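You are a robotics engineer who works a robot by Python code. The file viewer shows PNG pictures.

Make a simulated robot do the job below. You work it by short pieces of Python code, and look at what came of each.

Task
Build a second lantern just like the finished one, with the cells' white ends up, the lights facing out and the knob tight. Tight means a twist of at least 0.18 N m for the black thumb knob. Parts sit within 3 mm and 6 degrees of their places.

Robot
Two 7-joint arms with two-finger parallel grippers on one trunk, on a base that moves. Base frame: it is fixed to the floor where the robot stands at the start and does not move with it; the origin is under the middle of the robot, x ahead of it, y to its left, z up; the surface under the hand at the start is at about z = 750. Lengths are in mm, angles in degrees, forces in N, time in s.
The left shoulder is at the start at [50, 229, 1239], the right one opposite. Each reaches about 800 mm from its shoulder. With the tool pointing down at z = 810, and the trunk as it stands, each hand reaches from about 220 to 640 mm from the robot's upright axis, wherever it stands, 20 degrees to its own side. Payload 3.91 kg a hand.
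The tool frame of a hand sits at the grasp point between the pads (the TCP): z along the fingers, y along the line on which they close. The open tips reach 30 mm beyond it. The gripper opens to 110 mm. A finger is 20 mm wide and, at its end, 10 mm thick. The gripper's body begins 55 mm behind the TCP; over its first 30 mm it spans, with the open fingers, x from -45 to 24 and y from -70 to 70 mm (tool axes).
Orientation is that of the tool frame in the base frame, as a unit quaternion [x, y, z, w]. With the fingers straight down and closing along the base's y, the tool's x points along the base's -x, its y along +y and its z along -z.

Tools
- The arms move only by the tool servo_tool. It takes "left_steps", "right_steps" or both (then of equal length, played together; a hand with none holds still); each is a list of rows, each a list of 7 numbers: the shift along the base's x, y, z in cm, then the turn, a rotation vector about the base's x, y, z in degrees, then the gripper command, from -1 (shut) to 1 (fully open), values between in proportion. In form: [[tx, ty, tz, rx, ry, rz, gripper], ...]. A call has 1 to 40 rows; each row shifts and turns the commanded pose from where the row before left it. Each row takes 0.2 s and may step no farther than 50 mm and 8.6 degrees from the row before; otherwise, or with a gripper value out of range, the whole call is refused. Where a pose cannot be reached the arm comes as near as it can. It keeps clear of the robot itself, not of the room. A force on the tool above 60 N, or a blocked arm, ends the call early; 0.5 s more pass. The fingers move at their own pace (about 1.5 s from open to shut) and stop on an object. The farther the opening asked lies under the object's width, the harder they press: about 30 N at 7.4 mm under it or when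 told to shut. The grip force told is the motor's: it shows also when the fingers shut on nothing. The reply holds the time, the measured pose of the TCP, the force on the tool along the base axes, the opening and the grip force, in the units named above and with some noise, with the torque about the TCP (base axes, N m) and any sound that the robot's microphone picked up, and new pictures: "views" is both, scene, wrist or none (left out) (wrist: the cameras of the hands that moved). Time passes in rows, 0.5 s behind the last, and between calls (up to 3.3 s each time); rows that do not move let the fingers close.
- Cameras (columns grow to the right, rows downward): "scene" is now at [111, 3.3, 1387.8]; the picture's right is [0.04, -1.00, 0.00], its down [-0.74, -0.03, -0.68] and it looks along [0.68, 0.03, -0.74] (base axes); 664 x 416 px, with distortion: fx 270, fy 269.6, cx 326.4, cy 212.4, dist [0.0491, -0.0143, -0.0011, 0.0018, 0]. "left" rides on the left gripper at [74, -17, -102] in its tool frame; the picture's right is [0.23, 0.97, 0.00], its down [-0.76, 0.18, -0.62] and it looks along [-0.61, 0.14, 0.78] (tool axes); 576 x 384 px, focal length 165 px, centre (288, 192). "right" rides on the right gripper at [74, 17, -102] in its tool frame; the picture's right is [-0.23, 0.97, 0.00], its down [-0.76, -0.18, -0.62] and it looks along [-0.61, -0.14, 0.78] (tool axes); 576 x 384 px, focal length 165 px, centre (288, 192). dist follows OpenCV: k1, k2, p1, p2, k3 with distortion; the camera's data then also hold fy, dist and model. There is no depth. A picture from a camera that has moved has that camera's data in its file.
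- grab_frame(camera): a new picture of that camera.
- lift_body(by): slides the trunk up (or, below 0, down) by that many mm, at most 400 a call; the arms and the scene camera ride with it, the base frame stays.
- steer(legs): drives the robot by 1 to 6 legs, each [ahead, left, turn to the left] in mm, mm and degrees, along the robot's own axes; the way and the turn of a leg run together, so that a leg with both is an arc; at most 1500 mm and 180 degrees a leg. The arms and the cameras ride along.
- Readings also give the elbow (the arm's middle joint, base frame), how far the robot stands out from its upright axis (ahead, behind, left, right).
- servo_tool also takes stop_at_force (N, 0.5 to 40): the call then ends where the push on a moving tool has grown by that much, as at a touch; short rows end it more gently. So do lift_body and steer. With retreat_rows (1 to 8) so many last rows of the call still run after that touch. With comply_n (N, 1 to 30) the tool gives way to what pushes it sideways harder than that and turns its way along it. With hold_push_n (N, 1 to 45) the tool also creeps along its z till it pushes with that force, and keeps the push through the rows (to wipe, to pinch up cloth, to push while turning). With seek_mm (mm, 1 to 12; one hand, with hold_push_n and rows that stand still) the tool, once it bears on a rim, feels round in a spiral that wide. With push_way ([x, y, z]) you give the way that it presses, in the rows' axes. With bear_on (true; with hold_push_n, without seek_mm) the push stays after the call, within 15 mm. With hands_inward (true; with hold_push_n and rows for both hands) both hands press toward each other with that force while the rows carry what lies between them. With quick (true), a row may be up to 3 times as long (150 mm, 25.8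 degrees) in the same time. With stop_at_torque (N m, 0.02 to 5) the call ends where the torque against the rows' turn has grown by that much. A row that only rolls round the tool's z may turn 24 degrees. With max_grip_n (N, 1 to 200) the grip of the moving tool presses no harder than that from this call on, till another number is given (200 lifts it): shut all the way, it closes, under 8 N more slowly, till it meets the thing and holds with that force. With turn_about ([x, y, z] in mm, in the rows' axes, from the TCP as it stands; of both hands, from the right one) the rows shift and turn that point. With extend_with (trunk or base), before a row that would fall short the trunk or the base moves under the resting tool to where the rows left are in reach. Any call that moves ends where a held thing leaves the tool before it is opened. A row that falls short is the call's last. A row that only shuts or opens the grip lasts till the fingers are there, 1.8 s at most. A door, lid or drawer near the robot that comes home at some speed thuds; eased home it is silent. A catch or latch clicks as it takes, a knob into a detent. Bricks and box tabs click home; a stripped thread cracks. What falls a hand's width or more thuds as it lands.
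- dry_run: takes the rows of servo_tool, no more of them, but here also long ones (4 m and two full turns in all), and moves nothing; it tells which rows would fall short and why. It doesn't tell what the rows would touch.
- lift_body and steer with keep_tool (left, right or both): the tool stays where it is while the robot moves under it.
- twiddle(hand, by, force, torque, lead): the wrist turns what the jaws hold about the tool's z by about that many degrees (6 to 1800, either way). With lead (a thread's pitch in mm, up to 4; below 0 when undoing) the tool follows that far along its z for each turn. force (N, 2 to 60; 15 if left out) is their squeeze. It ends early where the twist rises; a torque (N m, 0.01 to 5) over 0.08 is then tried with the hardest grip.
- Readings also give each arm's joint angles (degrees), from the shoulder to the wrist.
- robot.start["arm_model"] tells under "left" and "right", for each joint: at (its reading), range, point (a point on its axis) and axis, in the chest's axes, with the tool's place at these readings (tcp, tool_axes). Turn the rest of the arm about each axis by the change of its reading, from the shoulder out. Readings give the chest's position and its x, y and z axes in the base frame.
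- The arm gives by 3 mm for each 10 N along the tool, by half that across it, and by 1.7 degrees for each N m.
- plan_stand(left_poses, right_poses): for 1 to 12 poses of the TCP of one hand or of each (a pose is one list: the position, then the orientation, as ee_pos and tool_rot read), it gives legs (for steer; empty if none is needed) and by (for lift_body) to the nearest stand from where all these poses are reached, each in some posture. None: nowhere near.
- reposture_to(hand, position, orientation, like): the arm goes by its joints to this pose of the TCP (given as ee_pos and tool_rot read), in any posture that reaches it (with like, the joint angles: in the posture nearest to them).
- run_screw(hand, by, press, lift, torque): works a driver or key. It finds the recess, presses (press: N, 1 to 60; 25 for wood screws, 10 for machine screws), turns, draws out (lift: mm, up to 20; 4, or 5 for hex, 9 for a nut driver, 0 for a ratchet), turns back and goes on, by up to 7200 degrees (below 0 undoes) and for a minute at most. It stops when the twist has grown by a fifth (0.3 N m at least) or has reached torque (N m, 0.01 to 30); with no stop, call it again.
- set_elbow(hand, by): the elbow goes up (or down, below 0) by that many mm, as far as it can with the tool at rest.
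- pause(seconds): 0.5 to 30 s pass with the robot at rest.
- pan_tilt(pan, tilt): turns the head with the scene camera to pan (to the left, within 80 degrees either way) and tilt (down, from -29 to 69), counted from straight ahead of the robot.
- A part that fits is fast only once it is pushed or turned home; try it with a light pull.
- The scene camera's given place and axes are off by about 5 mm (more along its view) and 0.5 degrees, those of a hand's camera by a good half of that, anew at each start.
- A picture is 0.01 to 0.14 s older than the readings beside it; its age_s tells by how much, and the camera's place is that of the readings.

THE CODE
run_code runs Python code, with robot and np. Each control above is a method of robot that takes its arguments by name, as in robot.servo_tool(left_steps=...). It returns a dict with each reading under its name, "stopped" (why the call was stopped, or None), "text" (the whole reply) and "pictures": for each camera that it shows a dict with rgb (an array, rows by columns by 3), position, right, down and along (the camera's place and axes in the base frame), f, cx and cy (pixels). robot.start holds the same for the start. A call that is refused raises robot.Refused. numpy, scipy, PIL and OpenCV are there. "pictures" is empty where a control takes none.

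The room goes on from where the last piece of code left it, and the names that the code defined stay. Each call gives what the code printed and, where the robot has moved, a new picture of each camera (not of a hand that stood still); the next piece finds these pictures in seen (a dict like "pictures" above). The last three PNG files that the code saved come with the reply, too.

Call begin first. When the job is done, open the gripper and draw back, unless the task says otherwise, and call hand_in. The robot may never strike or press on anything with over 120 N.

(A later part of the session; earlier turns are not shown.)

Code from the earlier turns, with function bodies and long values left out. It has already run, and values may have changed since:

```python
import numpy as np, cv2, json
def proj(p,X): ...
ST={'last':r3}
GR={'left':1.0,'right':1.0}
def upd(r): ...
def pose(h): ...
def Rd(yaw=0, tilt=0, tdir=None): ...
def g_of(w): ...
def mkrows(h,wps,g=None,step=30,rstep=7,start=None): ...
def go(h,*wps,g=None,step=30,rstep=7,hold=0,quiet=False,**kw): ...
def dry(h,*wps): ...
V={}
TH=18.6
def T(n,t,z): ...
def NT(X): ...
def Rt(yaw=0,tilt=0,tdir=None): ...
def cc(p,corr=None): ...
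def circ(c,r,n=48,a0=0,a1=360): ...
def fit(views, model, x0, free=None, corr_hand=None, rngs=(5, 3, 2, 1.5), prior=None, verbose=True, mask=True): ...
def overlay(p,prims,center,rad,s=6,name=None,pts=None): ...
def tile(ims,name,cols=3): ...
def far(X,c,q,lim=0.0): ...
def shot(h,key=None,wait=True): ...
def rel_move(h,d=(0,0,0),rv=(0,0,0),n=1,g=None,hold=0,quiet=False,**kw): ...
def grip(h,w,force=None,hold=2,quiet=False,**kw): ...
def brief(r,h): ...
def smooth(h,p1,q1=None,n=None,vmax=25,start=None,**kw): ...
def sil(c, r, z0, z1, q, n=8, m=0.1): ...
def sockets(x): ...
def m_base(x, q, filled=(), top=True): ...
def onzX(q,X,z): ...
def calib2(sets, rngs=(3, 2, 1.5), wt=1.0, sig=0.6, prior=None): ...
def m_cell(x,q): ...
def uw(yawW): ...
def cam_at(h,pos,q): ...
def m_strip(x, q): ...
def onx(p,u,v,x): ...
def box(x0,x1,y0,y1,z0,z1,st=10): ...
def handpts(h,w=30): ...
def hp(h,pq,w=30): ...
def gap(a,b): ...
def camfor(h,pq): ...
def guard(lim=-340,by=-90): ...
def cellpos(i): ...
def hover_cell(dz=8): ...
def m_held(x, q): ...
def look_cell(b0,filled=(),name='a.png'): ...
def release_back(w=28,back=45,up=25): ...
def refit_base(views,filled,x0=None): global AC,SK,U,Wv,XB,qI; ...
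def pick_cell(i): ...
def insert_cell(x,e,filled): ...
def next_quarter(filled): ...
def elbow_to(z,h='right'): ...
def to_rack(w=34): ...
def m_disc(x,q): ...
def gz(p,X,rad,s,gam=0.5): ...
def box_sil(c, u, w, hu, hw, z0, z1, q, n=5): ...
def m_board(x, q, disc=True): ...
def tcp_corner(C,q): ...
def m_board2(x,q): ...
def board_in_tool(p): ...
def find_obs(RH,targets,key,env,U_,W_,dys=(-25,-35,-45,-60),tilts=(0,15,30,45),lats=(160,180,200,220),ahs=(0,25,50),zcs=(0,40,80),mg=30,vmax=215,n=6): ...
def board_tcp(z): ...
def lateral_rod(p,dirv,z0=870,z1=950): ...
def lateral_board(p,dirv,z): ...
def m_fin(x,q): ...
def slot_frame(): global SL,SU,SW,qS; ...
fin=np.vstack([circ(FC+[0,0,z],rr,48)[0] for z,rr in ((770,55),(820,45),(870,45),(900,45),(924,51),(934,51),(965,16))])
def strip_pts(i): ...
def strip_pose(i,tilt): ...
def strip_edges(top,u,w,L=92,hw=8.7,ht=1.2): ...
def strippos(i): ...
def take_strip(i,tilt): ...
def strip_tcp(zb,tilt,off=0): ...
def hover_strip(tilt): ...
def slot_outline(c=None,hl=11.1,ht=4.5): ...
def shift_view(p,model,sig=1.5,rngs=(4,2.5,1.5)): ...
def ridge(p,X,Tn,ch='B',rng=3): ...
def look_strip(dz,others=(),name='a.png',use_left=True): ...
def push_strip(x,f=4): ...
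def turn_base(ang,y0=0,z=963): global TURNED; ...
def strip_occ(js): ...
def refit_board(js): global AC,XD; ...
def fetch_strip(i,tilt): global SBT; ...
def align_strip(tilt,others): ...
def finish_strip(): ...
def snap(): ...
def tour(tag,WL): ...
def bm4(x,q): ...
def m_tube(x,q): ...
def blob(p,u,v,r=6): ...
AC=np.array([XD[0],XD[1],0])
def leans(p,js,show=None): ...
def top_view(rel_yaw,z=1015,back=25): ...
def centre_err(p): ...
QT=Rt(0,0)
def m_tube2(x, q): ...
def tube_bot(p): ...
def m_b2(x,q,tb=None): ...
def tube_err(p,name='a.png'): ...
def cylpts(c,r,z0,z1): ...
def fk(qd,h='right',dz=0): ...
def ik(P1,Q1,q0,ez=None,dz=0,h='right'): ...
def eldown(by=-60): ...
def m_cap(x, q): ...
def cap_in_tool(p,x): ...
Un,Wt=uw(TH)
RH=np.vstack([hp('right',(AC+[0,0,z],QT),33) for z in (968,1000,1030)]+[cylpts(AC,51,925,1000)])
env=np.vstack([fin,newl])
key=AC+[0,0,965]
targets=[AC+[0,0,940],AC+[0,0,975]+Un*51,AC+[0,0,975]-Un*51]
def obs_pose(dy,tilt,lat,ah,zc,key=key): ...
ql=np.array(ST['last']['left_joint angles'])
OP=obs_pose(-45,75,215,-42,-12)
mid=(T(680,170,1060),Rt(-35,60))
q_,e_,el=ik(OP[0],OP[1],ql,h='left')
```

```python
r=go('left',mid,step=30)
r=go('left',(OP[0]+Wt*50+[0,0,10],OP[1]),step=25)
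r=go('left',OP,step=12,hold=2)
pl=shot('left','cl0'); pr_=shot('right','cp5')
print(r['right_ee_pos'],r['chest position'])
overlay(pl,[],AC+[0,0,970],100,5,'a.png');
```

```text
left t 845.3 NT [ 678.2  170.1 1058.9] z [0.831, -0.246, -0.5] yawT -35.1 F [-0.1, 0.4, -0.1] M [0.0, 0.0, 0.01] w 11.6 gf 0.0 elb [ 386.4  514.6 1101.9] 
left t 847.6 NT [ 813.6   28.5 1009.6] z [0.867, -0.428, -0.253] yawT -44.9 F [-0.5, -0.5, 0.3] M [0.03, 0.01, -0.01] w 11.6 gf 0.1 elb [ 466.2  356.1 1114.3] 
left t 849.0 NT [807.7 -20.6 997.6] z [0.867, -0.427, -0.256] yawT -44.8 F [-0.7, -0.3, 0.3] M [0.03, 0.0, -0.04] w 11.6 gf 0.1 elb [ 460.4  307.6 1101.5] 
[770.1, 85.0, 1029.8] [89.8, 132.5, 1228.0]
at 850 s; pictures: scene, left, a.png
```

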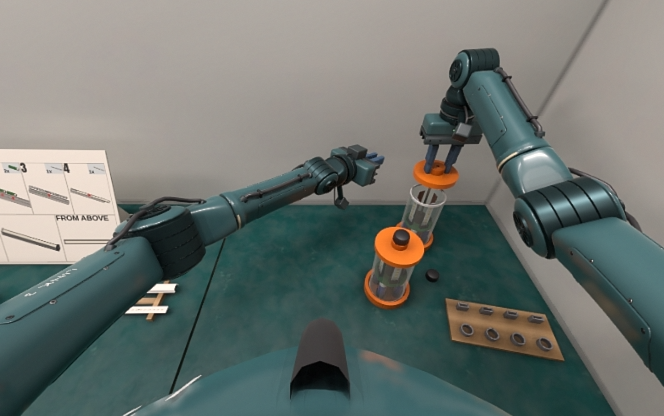

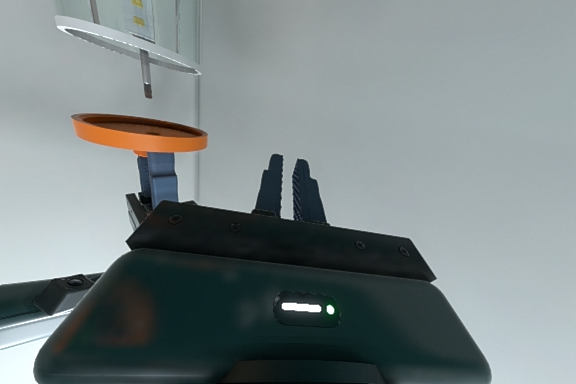

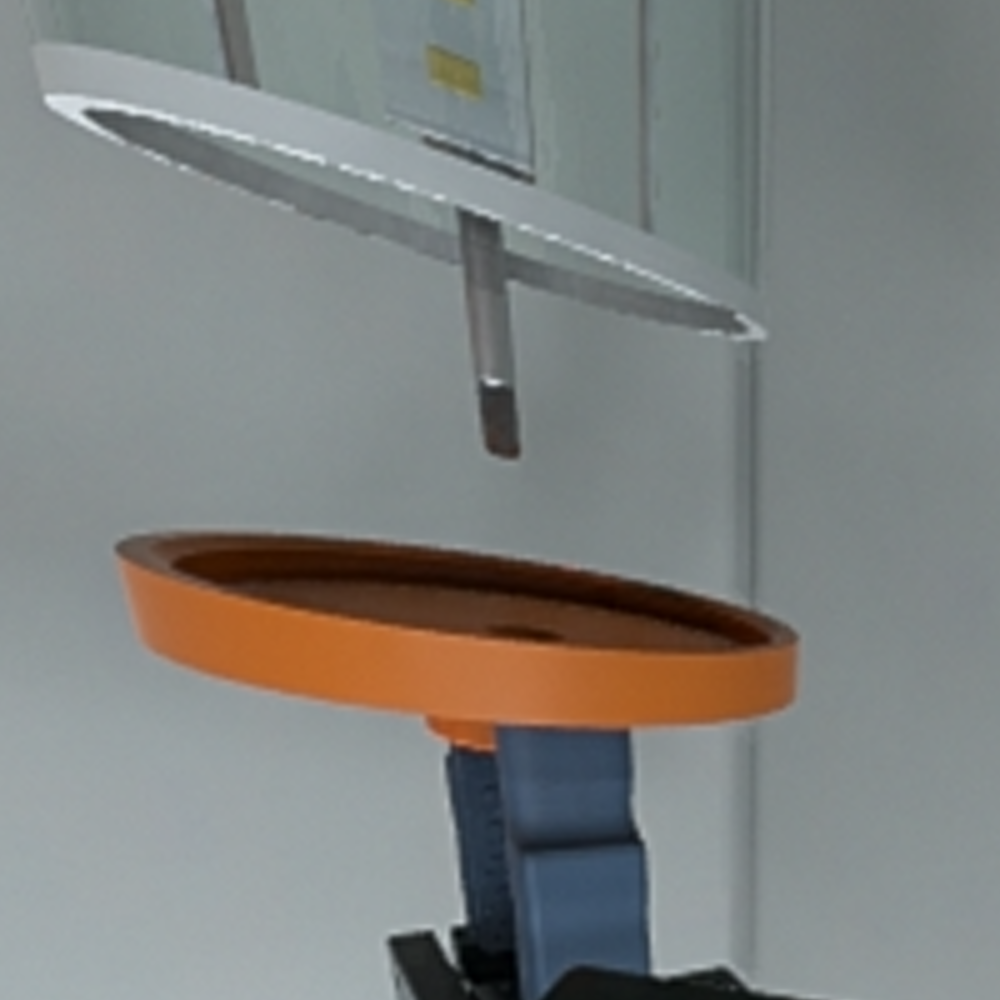

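```python
CT=np.array([0.3,0.3,43.0])  # cap bottom centre in tool (approx.)
def side_err(pl,rad=51,zb=None,h=10,ch='RG',sg=1,name=None,thr=10):
    q=cc(pl); v=(AC-q['position'])*[1,1,0]; v/=np.linalg.norm(v); l=np.array([-v[1],v[0],0])
    P,Q=pose('right'); zb=P[2]-43 if zb is None else zb
    z1=min(959,zb-3)
    mr=lambda x,q:[(X,Tn,'Y',0,6) for X,Tn in sil(AC+l*x[0],3.0,936,z1,q,16)]
    a=fit([pl],mr,[0.],rngs=(3,2,1.5),mask=False,verbose=False)[0]
    c0=P*[1,1,0]
    def mc(x,q):
        c=c0+l*x[0]; out=[(X,Tn,ch,0,thr) for X,Tn in sil(c,rad,zb+x[1]+1.5,zb+x[1]+h-1.5,q,8)]
        for z,below in ((zb+x[1],True),(zb+x[1]+h,False)):
            cz=c+[0,0,z]; X,Tn=circ(cz,rad,60); f_=far(X,cz,q,0.0)
            out.append((X,Tn,ch,0,thr,f_ if (q['position'][2]<z)==below else ~f_))
        return out
    b=fit([pl],mc,[0.,0.],rngs=(4,2.5,1.5),mask=False,verbose=False)
    err=(AC+l*a-(c0+l*b[0]))@l
    if name: overlay(pl,mr([a],q)+mc(b,q),AC+[0,0,962],85,6,name)
    print('rod',round(a,2),'held',b.round(2),'err along l',round(err,2),'l(NT)',NT(l)[:2])
    return err,l
def front_err(p,name=None):
    q=cc(p); P=p['tp']; zb=P[2]-43
    x0=np.array([P[0],P[1],zb+10.4,51,zb+25.2,17.19,3.3,zb+0.5])
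    xc=fit([p],m_cap,x0,free=[0,1],rngs=(3,2,1.5),verbose=False)
    cb=np.array([xc[0],xc[1],zb])
    def free(X,mg=3):
        Pc=q['position']; ok=np.ones(len(X),bool)
        for z in (zb,zb+10):
            s=(z-Pc[2])/(X[:,2]-Pc[2]); Y=Pc+(X-Pc)*s[:,None]; ok&=np.hypot(*(Y-cb)[:,:2].T)>51+mg
        return ok
    def mb(x,q):
        out=[m[:5]+(m[5]&free(m[0]),) for m in m_b2(x,q,AC+[0,0,762])]
        return out
    b=fit([p],mb,AC[:2],rngs=(3,2,1.5),verbose=False)
    if name: overlay(p,m_cap(xc,q)+mb(b,q),AC+[0,0,920],70,6,name)
    e=np.r_[b-xc[:2],0]; print('cap',xc[:2],'base',b,'err NT',NT(e)[:2]); return e
side_err(pl,name='a.png'); front_err(pr_,'b.png')
```

```text
rod 0.65 held [-0.87  0.18] err along l 1.13 l(NT) [1.  0.2]
cap [770.95  85.41] base [767.53  84.5 ] err NT [-3.5  0.2]
at 850 s; pictures: a.png, b.png
```

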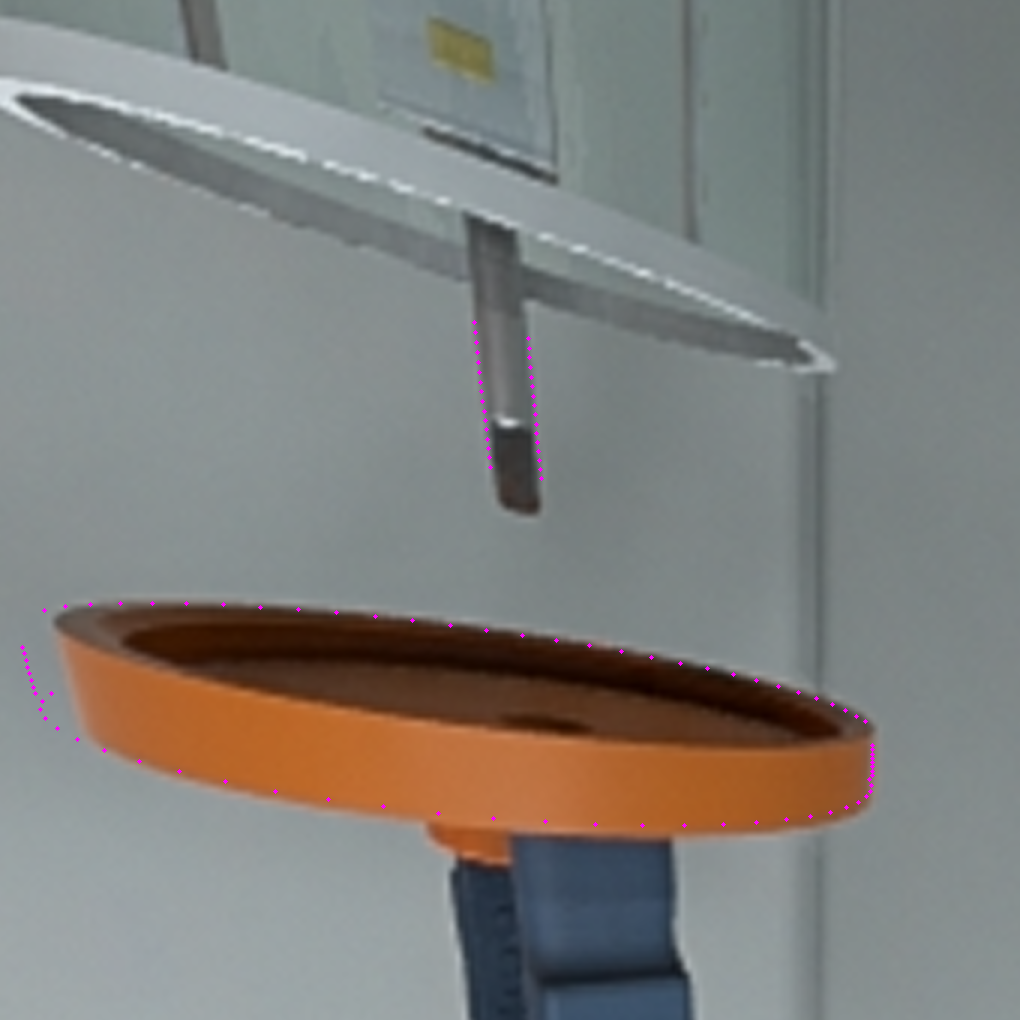

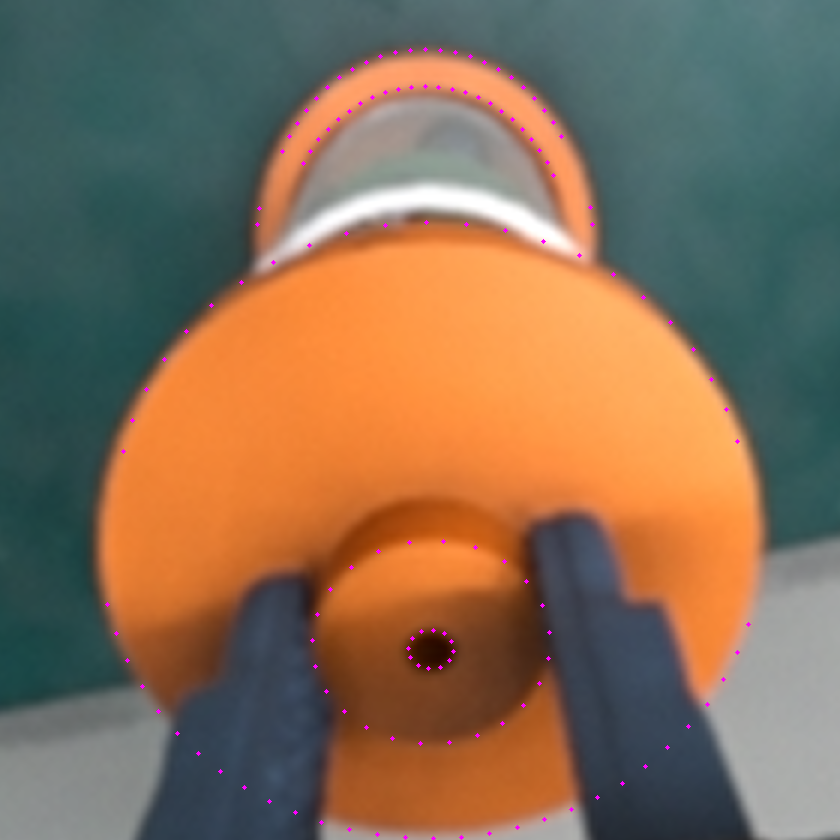

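```python
def side_err(pl,rad=50,zb=None,h=10,ch='RG',name=None,thr=10,off=43):
    q=cc(pl); v=(AC-q['position'])*[1,1,0]; v/=np.linalg.norm(v); l=np.array([-v[1],v[0],0])
    P,Q=pose('right'); zb=P[2]-off if zb is None else zb
    z1=min(959,zb-3)
    mr=lambda x,q:[(X,Tn,'Y',0,6) for X,Tn in sil(AC+l*x[0],x[1],936,z1,q,16)]
    a=fit([pl],mr,[0.,3.0],rngs=(3,2,1.5),mask=False,verbose=False)
    c0=P*[1,1,0]
    def mc(x,q):
        c=c0+l*x[0]; out=[(X,Tn,ch,0,thr) for X,Tn in sil(c,x[2],zb+x[1]+1.5,zb+x[1]+h-1.5,q,10)]
        for z,below in ((zb+x[1],True),(zb+x[1]+h,False)):
            cz=c+[0,0,z]; X,Tn=circ(cz,x[2],60); f_=far(X,cz,q,0.0)
            out.append((X,Tn,ch,0,thr,f_ if (q['position'][2]<z)==below else ~f_))
        return out
    b=fit([pl],mc,[0.,0.,rad],rngs=(6,4,2.5,1.5),mask=False,verbose=False)
    err=(AC+l*a[0]-(c0+l*b[0]))@l
    if name: overlay(pl,mr(a,q)+mc(b,q),AC+[0,0,962],85,6,name)
    print('rod',a.round(2),'held',b.round(2),'err along l',round(err,2),'l(NT)',(l@Un).round(2),(l@Wt).round(2))
    return err,l
def front_err2(p,name=None):
    q=cc(p); P=p['tp']; zb=P[2]-43
    x0=np.array([P[0],P[1],zb+10.4,51,zb+25.2,17.19,3.3,zb+0.5])
    xc=fit([p],m_cap,x0,free=[0,1],rngs=(3,2,1.5),verbose=False)
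    cb=np.array([xc[0],xc[1],zb])
    def free(X,mg=2):
        Pc=q['position']; ok=np.ones(len(X),bool)
        for z in (zb,zb+10):
            s=(z-Pc[2])/(X[:,2]-Pc[2]); Y=Pc+(X-Pc)*s[:,None]; ok&=np.hypot(*(Y-cb)[:,:2].T)>51+mg
        return ok
    def mb(x,q):
        out=[]
        for z,rad,sg in ((924,44.3,1),(929,40.7,-1)):
            c=[x[0],x[1],z]; X,Tn=circ(c,rad,120); out.append((X,Tn,'B',sg,10,free(X)&~far(X,c,q,0)))
        return out
    b=fit([p],mb,AC[:2],rngs=(3,2,1.5))
    if name: overlay(p,m_cap(xc,q)+mb(b,q),AC+[0,0,920],70,6,name)
    e=np.r_[b-xc[:2],0]; print('cap',xc[:2],'tube',b,'err NT',(e@Un).round(2),(e@Wt).round(2)); return e
side_err(pl,name='a.png'); front_err2(pr_,'b.png')
```

```text
rod [0.64 2.82] held [ 0.66  2.14 49.42] err along l -0.42 l(NT) 0.98 0.2
n/med: [(22, 0.05)]
cap [770.95  85.41] tube [769.17  84.89] err NT -1.85 0.08
at 850 s; pictures: a.png, b.png
```

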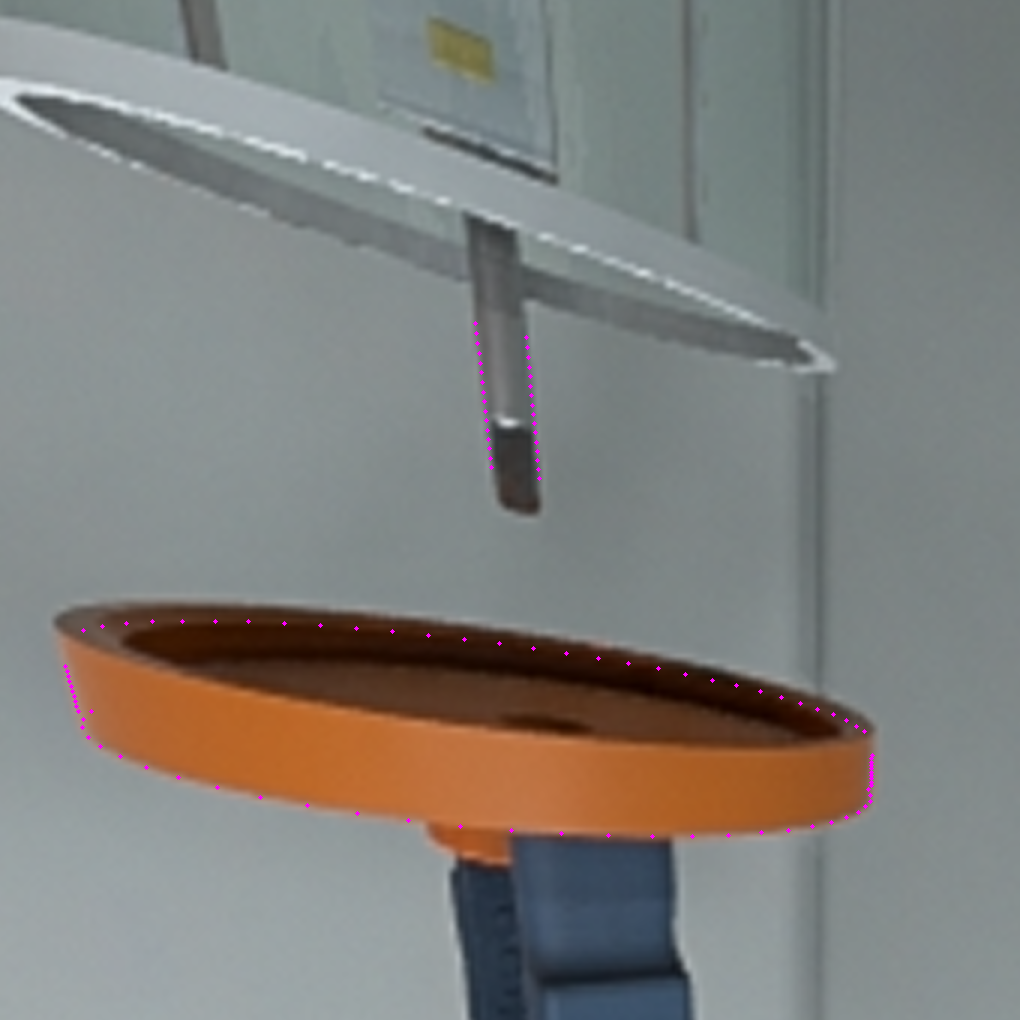

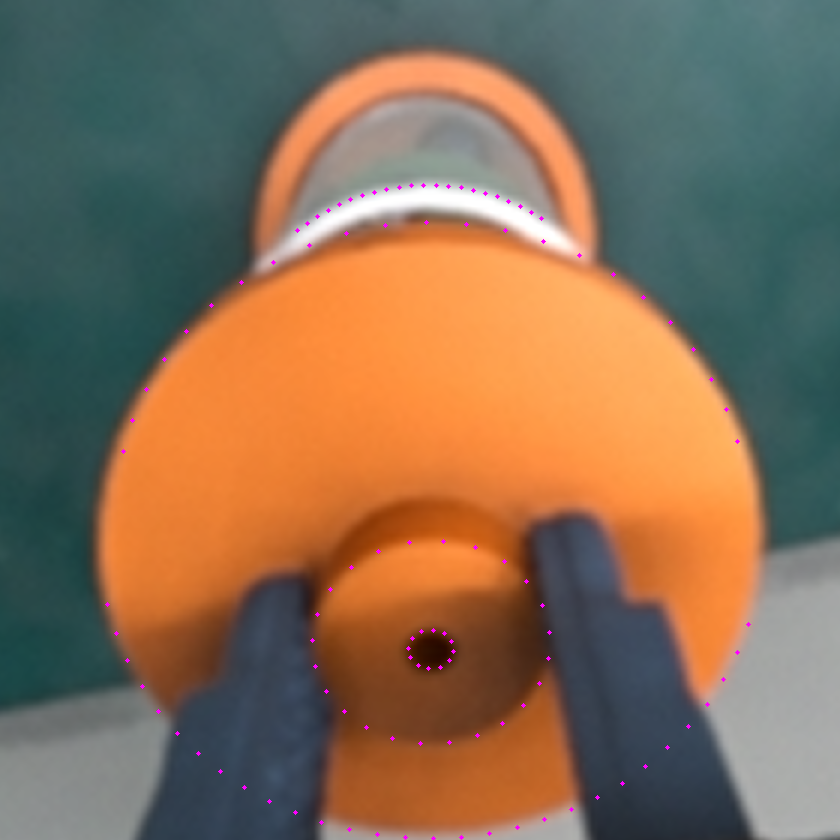

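```python
PC=np.array([770.1,85.0,0])-Un*0.5
def settle(h,tgt,q=None,tol=0.5,n=4,**kw):
    for k in range(n):
        P,Q=pose(h); e=np.array(tgt)-P
        rv=np.degrees((q*Q.inv()).as_rotvec()) if q is not None else np.zeros(3)
        if np.linalg.norm(e[:2])<tol and abs(e[2])<1.5 and np.linalg.norm(rv)<0.5: break
        r=rel_move(h,e*0.8,rv*0.7,n=1,hold=1,quiet=True,**kw)
        if r['stopped']: print(r['stopped']); break
    P,Q=pose(h); print('settled',k,(P-tgt).round(2))
r=rel_move('right',PC+[0,0,1003]-pose('right')[0],n=6,hold=1,stop_at_force=2.5)
settle('right',PC+[0,0,1003],QT)
pl=shot('left','cl1'); side_err(pl,name='a.png'); p=shot('right','cp6'); front_err(p,'b.png')
```

```text
right t 851.9 NT [ 756.9 -165.9 1001.1] z [0.0, -0.002, -1.0] yawT -0.4 F [-0.1, 0.9, -0.1] M [0.02, -0.01, 0.03] w 32.5 gf 22.5 elb [ 464.1 -193.4 1126.5] 
settled 3 [-1.13  1.16  1.2 ]
rod [0.69 2.81] held [ 0.5   2.01 49.45] err along l 0.62 l(NT) 0.98 0.2
cap [769.51  86.29] base [768.14  84.43] err NT [-1.9 -1.3]
at 855 s; pictures: scene, right, a.png, b.png
```

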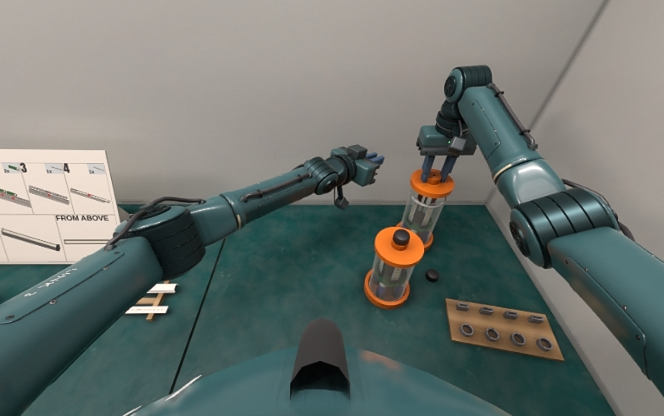

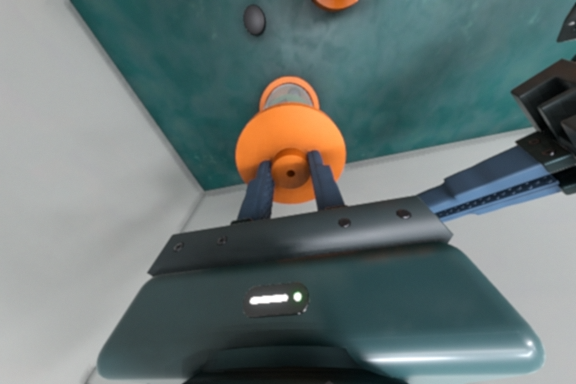

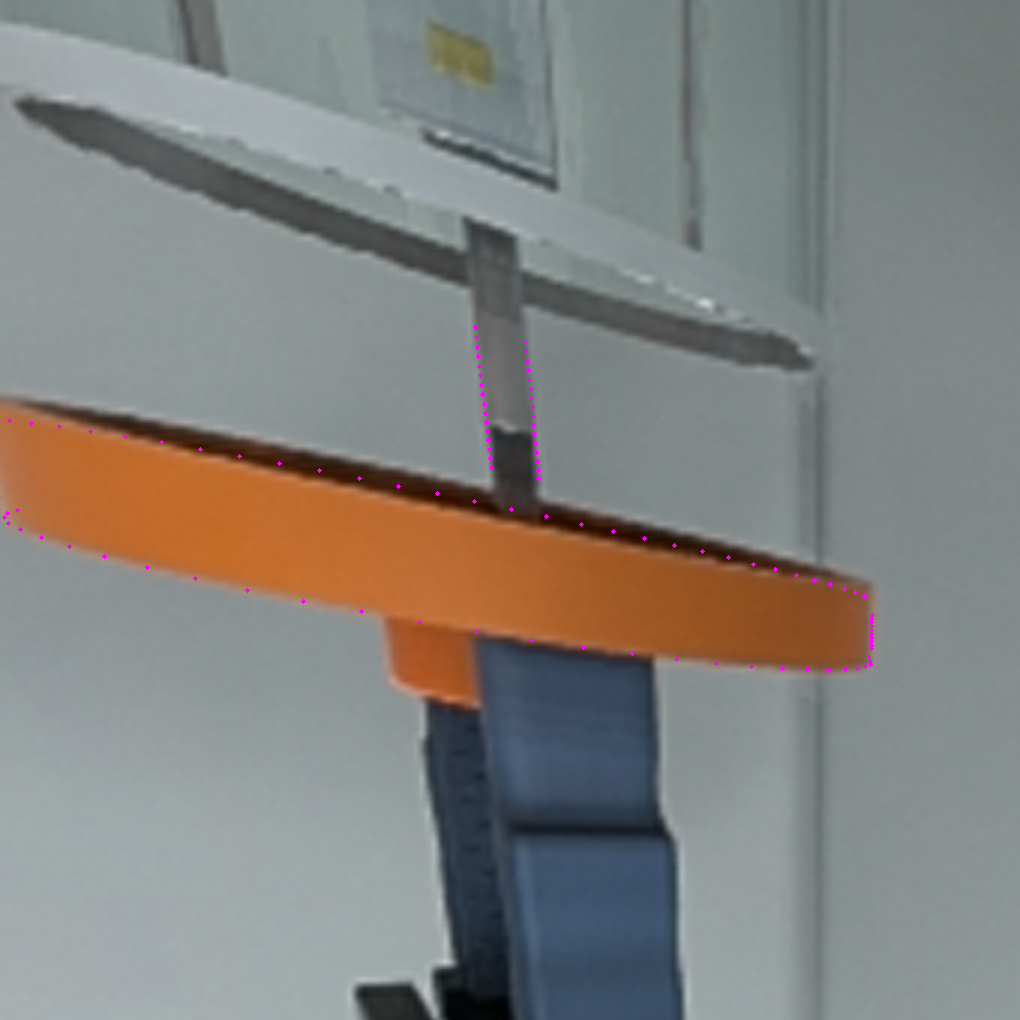

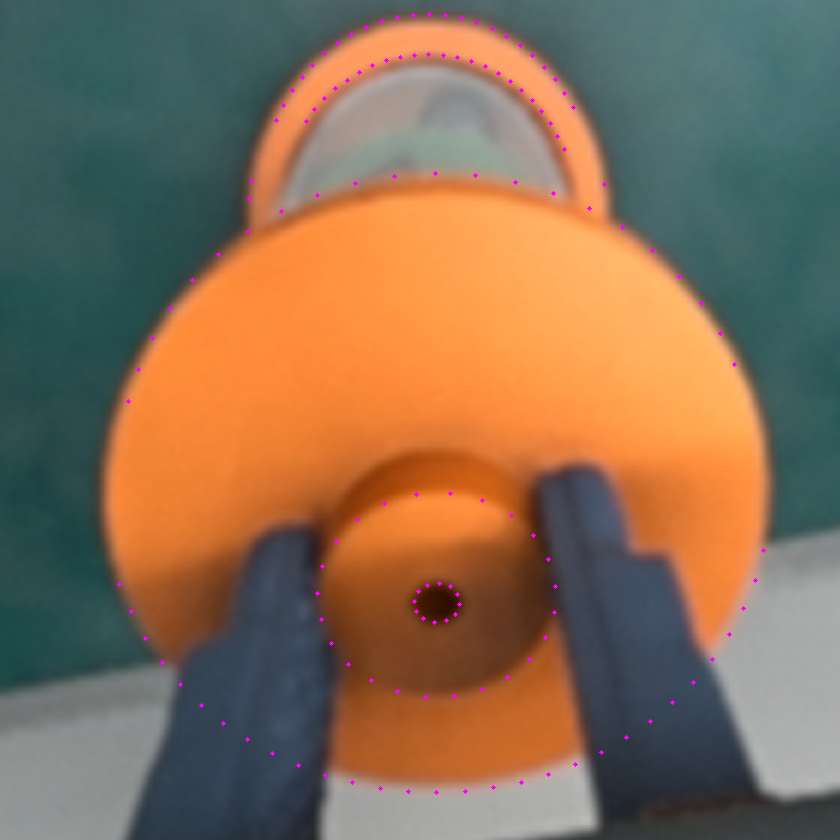

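```python
r=upd(robot.pause(seconds=1.0)); F0=np.array(r['right_ft_force']); print(F0)
e=Un*0.7-Wt*1.1
rows=[list(e/10/2)[:2]+[-0.1,0,0,0,GR['right']]]*2+[[0,0,-0.15,0,0,0,GR['right']]]*12
r=upd(robot.servo_tool(right_steps=[[float(a) for a in b] for b in rows],stop_at_force=2.5)); brief(r,'right')
r=upd(robot.pause(seconds=0.8)); brief(r,'right'); print((r['right_ft_force']-F0)@Un,(r['right_ft_force']-F0)@Wt)
pl=shot('left','cl2'); side_err(pl,name='a.png');
```

```text
[0.8 0.2 0.2]
right t 859.3 NT [ 757.3 -165.1  983. ] z [0.002, -0.002, -1.0] yawT 0.0 F [-0.5, 0.8, -0.1] M [0.01, -0.03, -0.04] w 32.5 gf 22.9 elb [ 465.  -194.1 1118.7] 
right t 860.1 NT [ 757.3 -165.2  982.9] z [0.002, 0.0, -1.0] yawT 0.2 F [-0.3, -0.5, -0.4] M [0.0, -0.01, 0.02] w 32.5 gf 23.3 elb [ 463.2 -197.  1119.2] 
-1.2658167675191934 -0.3125826467788329
rod [0.84 2.83] held [ 0.32  0.31 49.52] err along l -0.14 l(NT) 0.98 0.2
at 861 s; pictures: scene, right, a.png
```

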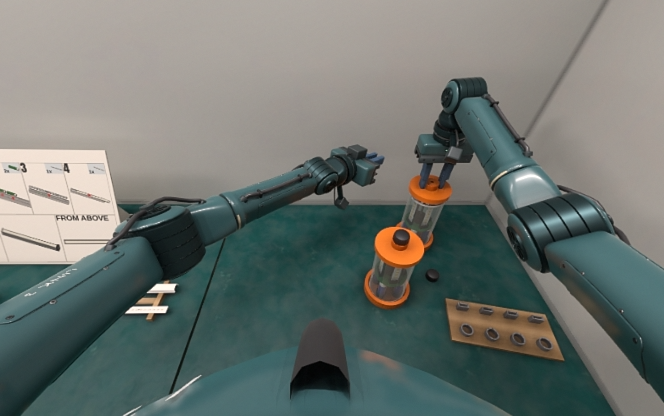

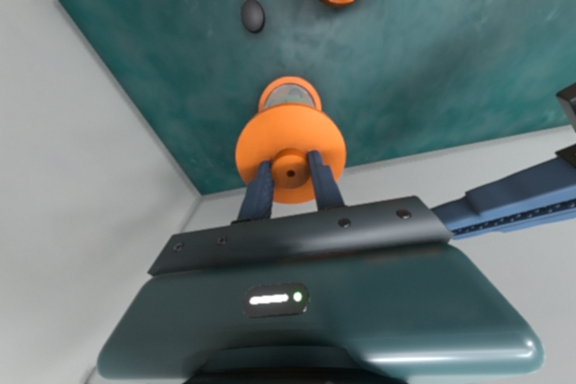

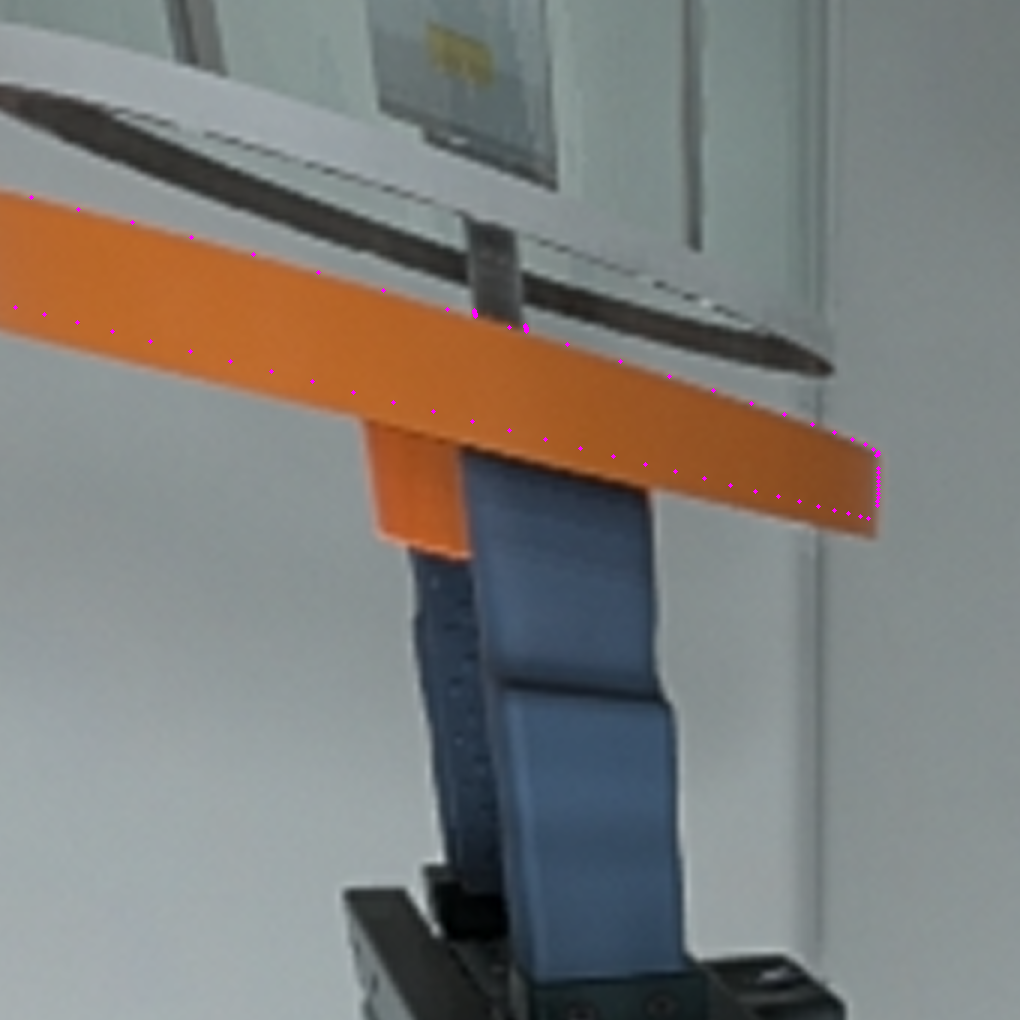

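```python
r=rel_move('right',[0,0,-21],n=16,stop_at_force=4)
r=upd(robot.pause(seconds=0.8)); brief(r,'right')
pl=shot('left','cl3'); overlay(pl,[],AC+[0,0,935],100,5,'a.png');
```

```text
right t 864.6 NT [ 757.2 -166.   964.9] z [0.0, 0.0, -1.0] yawT 0.2 F [-0.1, 0.6, 0.4] M [0.0, 0.05, 0.0] w 32.5 gf 22.6 elb [ 457.9 -194.  1113.2] STOP stopped in row 16 (right hand): the force on the tool changed by as much as was asked; the commanded pose now lies on the row's line, as far along as the tool got
right t 865.4 NT [ 757.2 -166.1  964.9] z [0.0, 0.0, -1.0] yawT 0.2 F [0.1, -0.4, 0.5] M [0.0, 0.03, -0.01] w 32.5 gf 23.0 elb [ 457.9 -194.  1113.2]
at 866 s; pictures: scene, right, a.png
```

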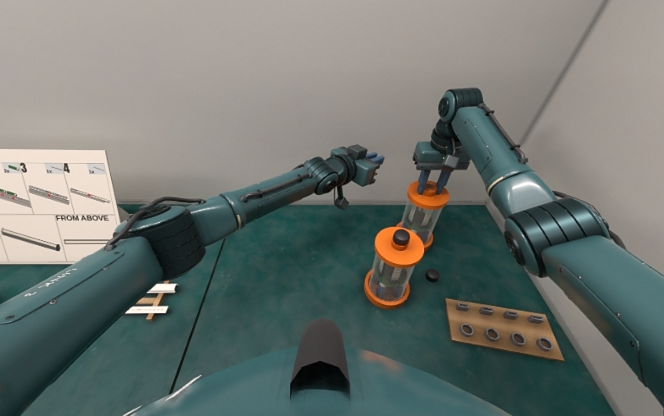

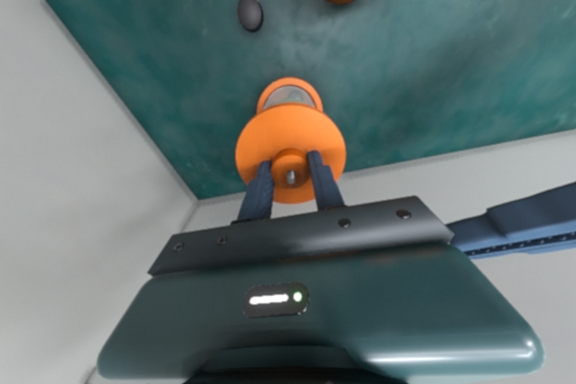

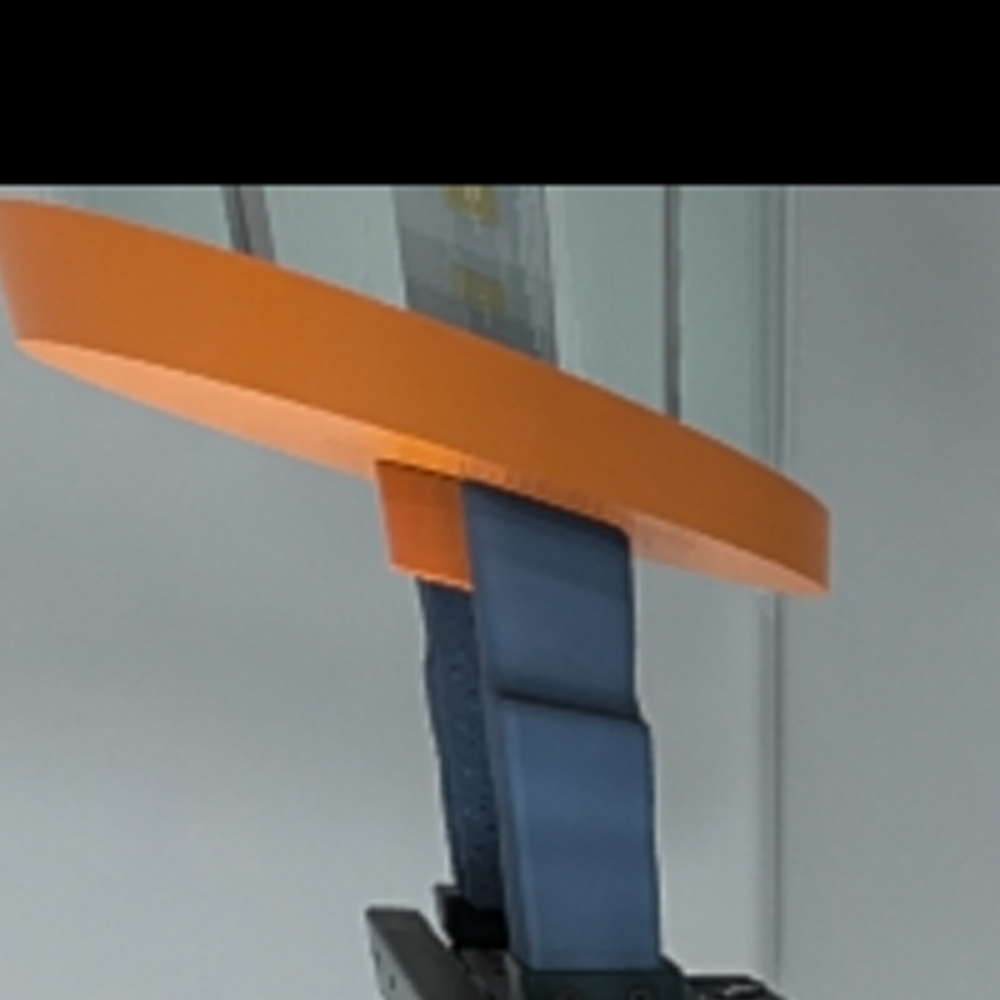

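```python
r=grip('right',40,hold=3); r=grip('right',56,hold=2)
P,Q=pose('right')
r=smooth('right',P+[0,0,50],QT,vmax=14); r=rel_move('right',hold=1,quiet=True)
p=shot('right','cp7'); pl=shot('left','cl4')
KC=np.array([655,27,0.])
ims=[overlay(V[k],[],KC+[0,0,758],45,8) for k in ('cp0','cp1','cp3')]
ims.append(overlay(pl,[],AC+[0,0,950],45,8)); ims.append(overlay(p,[],AC+[0,0,950],45,8))
tile(ims,'a.png',3)
```

```text
right t 867.1 NT [ 757.2 -166.1  964.9] z [0.0, 0.0, -1.0] yawT 0.2 F [0.4, -0.3, 0.0] M [0.04, -0.03, 0.01] w 39.7 gf 0.1 elb [ 457.9 -194.  1113.2] 
right t 868.1 NT [ 757.2 -166.1  964.9] z [0.0, 0.0, -1.0] yawT 0.2 F [0.5, 0.0, -0.3] M [0.01, 0.01, -0.03] w 55.7 gf 0.1 elb [ 457.9 -194.  1113.2] 
right t 869.6 NT [ 756.5 -163.9 1015.6] z [0.002, 0.002, -1.0] yawT 0.2 F [0.4, -0.5, -0.2] M [0.03, 0.01, 0.01] w 55.7 gf 0.0 elb [ 465.9 -195.2 1132.1]
at 871 s; pictures: scene, right
```

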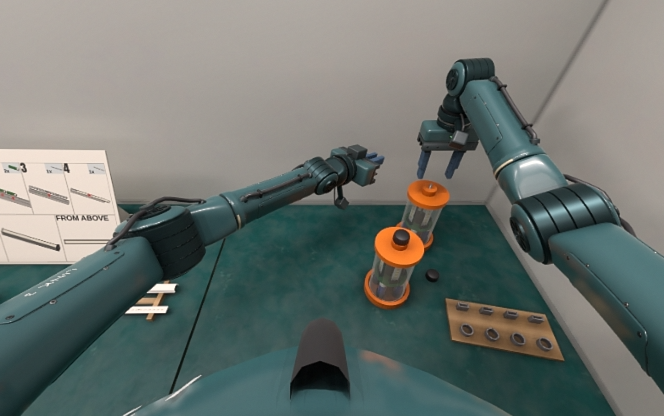

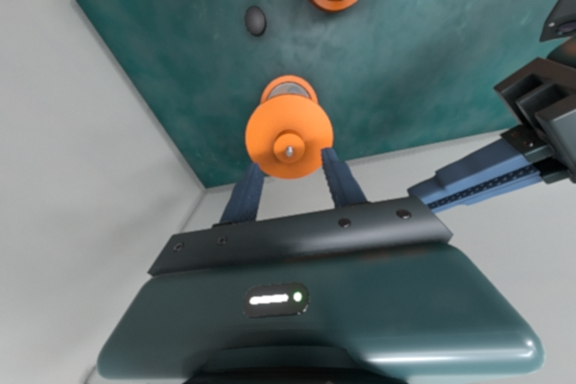

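```python
def m_knob(x,q):
    # cx,cy,R,ztop(of the cylinder),zbot
    out=[]
    c=np.array([x[0],x[1],x[3]]); X,Tn=circ(c,x[2],36); out.append((X,Tn,'GR',-1,5,far(X,c,q,0.0)))
    c=np.array([x[0],x[1],x[4]]); X,Tn=circ(c,x[2],36); out.append((X,Tn,'GR',-1,5,~far(X,c,q,0.0)))
    for X,Tn in sil(c,x[2],x[4]+1,x[3]-1,q,4): out.append((X,Tn,'GR',-1,5))
    return out
vs=[V[k] for k in ('cp0','cp1','cp3','cp4','tb10','tb2')]
XK=fit(vs,m_knob,[658,27,15,764,750.5],free=[0,1,2,3],rngs=(10,6,3,2)); print(XK,NT(np.r_[XK[:2],0]))
ims=[overlay(v,m_knob(XK,cc(v)),np.r_[XK[:2],758],45,5) for v in vs[:4]]
ims.append(overlay(pl,[],AC+[0,0,950],45,5)); ims.append(overlay(p,[],AC+[0,0,950],45,5))
tile(ims,'a.png',3)
```

```text
n/med: [(30, 0.85), (37, 0.6), (38, 0.41), (27, 0.45), (6, 0.12), (43, 0.3)]
[653.36  22.02  15.58 765.88 750.5 ] [ 626.3 -187.5    0. ]
at 871 s; pictures: a.png
```

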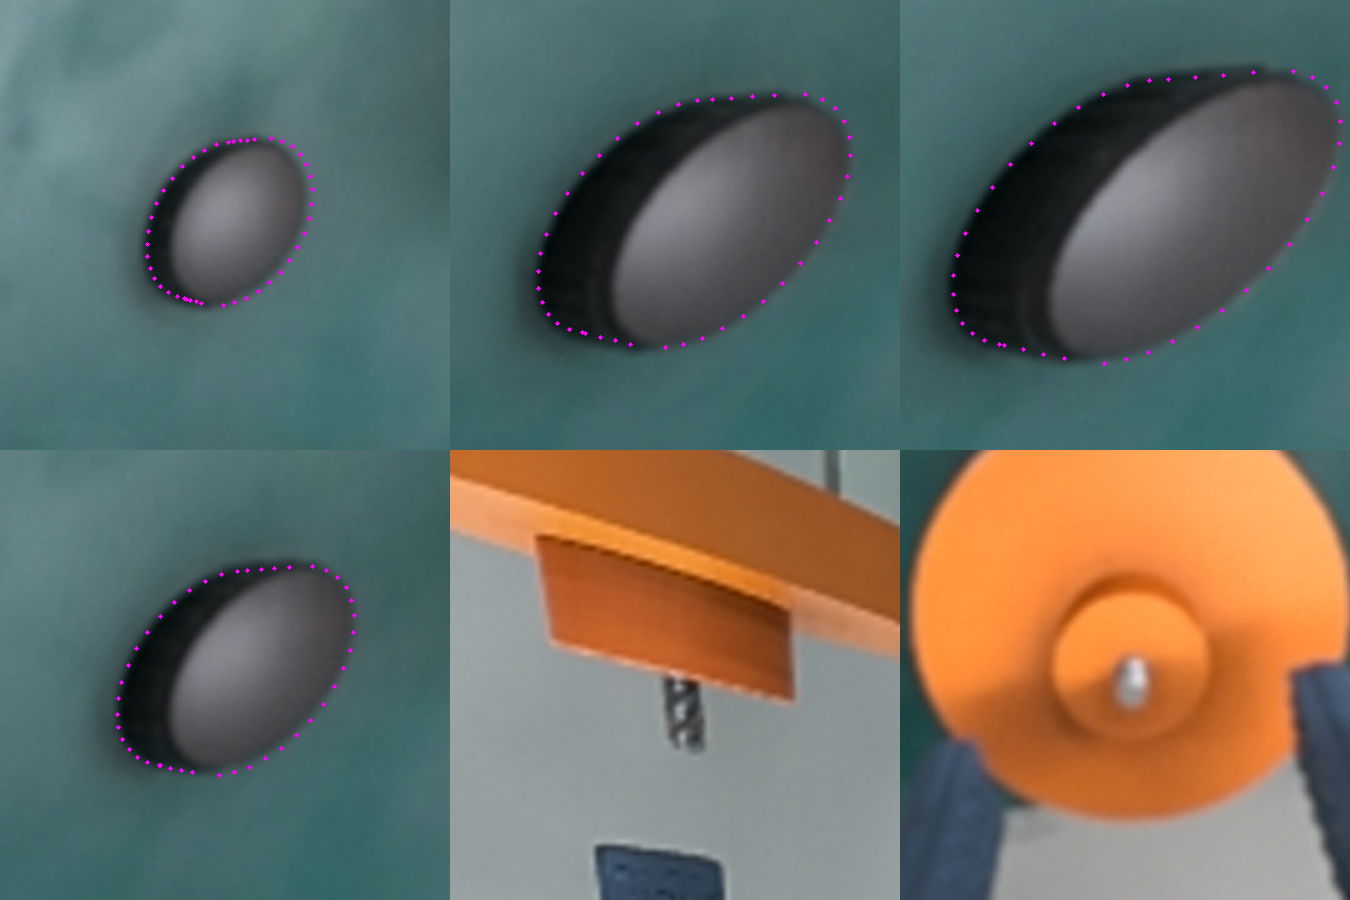

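```python
KC=np.array([653.4,22.0,0])
newl=np.vstack([cylpts(AC,55,750,774),cylpts(AC,45,774,922),cylpts(AC,51,922,935),cylpts(AC,17,935,950),cylpts(AC,3,930,962)])
def knob_tcp(C,yaw,tilt,zlow=752):
    q=Rt(yaw,tilt); zt=q.apply([0,0,1]); t_=np.radians(tilt)
    # pad centre line passes through the knob's middle; lowest tip corner at zlow
    ztip=zlow+10*np.sin(t_); G=C+[0,0,760]; s=(760-ztip)/np.cos(t_)
    return G+zt*s-zt*30,q
for tilt in (0,15,25,30):
    row=[]
    for yaw in (-15,0,10,20,30,45,57,75,100):
        P,q=knob_tcp(KC,yaw,tilt); H=hp('right',(P,q),46); row.append((yaw,round(gap(newl,H)),round(gap(fin,H))))
    print(tilt,row)
for yaw,tilt in ((20,25),(30,25),(45,25),(30,30)):
    P,q=knob_tcp(KC,yaw,tilt); print(yaw,tilt,[ (lambda o:(o[0].round().tolist(),round(o[1],1),o[2].round().tolist()))(ik(P,q,np.array(r['right_joint angles']),ez)) for ez in (950,1030)])
```

```text
0 [(-15, 25, 10), (0, 35, 12), (10, 36, 17), (20, 34, 17), (30, 28, 13), (45, 15, 5), (57, 5, 5), (75, 4, 22), (100, 16, 37)]
15 [(-15, 53, 1), (0, 63, 12), (10, 64, 15), (20, 62, 13), (30, 56, 14), (45, 40, 22), (57, 27, 32), (75, 16, 51), (100, 11, 69)]
25 [(-15, 57, 2), (0, 65, 11), (10, 68, 13), (20, 64, 19), (30, 59, 24), (45, 51, 35), (57, 42, 46), (75, 25, 56), (100, 14, 68)]
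30 [(-15, 57, 2), (0, 65, 11), (10, 69, 16), (20, 65, 22), (30, 59, 28), (45, 52, 40), (57, 47, 49), (75, 31, 56), (100, 17, 69)]
20 25 [([9.0, 24.0, -10.0, 89.0, 30.0, -70.0, -12.0], np.float64(0.0), [242.0, -255.0, 950.0]), ([24.0, 47.0, -46.0, 89.0, 45.0, -53.0, 12.0], np.float64(0.0), [280.0, -348.0, 1030.0])]
30 25 [([10.0, 23.0, -7.0, 87.0, 35.0, -72.0, -26.0], np.float64(0.0), [247.0, -252.0, 950.0]), ([24.0, 47.0, -44.0, 87.0, 53.0, -53.0, -4.0], np.float64(0.0), [280.0, -348.0, 1030.0])]
45 25 [([13.0, 21.0, -3.0, 82.0, 39.0, -77.0, -47.0], np.float64(0.0), [261.0, -242.0, 950.0]), ([25.0, 46.0, -42.0, 82.0, 63.0, -55.0, -28.0], np.float64(0.0), [286.0, -346.0, 1030.0])]
30 30 [([7.0, 25.0, -6.0, 88.0, 39.0, -66.0, -28.0], np.float64(0.0), [232.0, -259.0, 950.0]), ([20.0, 48.0, -42.0, 88.0, 53.0, -47.0, -5.0], np.float64(0.0), [266.0, -354.0, 1030.0])]
at 871 s; pictures: none, as the robot has not moved
```

```python
KP,KQ=knob_tcp(KC,50,25); zt=KQ.apply([0,0,1]); print(NT(KP))
wps=[(T(715,-225,1022),Rt(0,0)),(T(685,-275,990),Rt(0,0)),(T(660,-290,935),Rt(10,8)),(T(620,-285,885),Rt(30,18)),(KP-zt*75+T(-10,-12,0),KQ)]
for wp in wps:
    H=hp('right',wp,50); print(NT(wp[0]).round(),round(gap(newl,H)),round(gap(fin,H)),min(NT(a)[1] for a in H).round())
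for wp in wps:
    r=go('right',wp,g=g_of(50),step=18)
    if r['stopped'] or NT(r['right_elbow'])[1]<-350: print('halt'); break
    if NT(r['right_elbow'])[1]<-275: eldown(-50)
r=rel_move('right',hold=1,quiet=True)
p=shot('right','kn0'); x=fit([p],m_knob,XK,free=[0,1],rngs=(6,3,2)); print(x)
overlay(p,m_knob(x,cc(p)),KC+[0,0,758],60,7,'a.png');
```

```text
[ 619.3 -195.9  783.4]
[ 715. -225. 1022.] 47 137 -297.0
[ 685. -275.  990.] 52 151 -347.0
[ 660. -290.  935.] 71 130 -370.0
[ 620. -285.  885.] 102 104 -383.0
[ 589. -232.  851.] 91 72 -368.0
right t 872.5 NT [ 713.8 -227.  1021.8] z [0.002, 0.002, -1.0] yawT -0.4 F [1.1, -0.4, -0.1] M [-0.02, 0.02, -0.01] w 49.8 gf 0.1 elb [ 434.1 -248.5 1098.2] 
right t 873.7 NT [ 686.2 -273.6  990.8] z [-0.008, -0.001, -1.0] yawT 0.0 F [-0.2, 0.3, 1.1] M [-0.01, -0.01, -0.03] w 49.8 gf 0.0 elb [ 401.8 -280.1 1081. ] 
elbow [ 410. -272. 1071.] [51.8, 27.5, -14.7, 67.1, 31.8, -115.3, 1.6] None
right t 875.7 NT [ 660.2 -290.1  935.4] z [0.128, 0.063, -0.99] yawT 9.8 F [-0.4, -0.3, -0.4] M [0.01, 0.0, 0.0] w 49.8 gf 0.0 elb [ 348.2 -301.1 1025.7] 
elbow [ 366. -233. 1001.] [35.8, 18.1, 8.0, 79.5, 14.0, -110.0, -21.0] None
right t 877.9 NT [ 621.2 -285.1  886. ] z [0.211, 0.228, -0.95] yawT 30.1 F [-0.1, 0.2, 0.2] M [-0.01, -0.01, -0.03] w 49.8 gf 0.0 elb [ 294.7 -240.5  964.7] 
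right t 879.2 NT [ 586.4 -231.3  849.9] z [0.145, 0.396, -0.907] yawT 49.8 F [0.2, 0.3, -0.7] M [-0.02, -0.02, 0.01] w 49.8 gf 0.1 elb [ 256.4 -231.6  942.8] 
n/med: [(44, 0.19)]
[652.32  20.73  15.58 765.88 750.5 ]
at 880 s; pictures: scene, right, a.png
```

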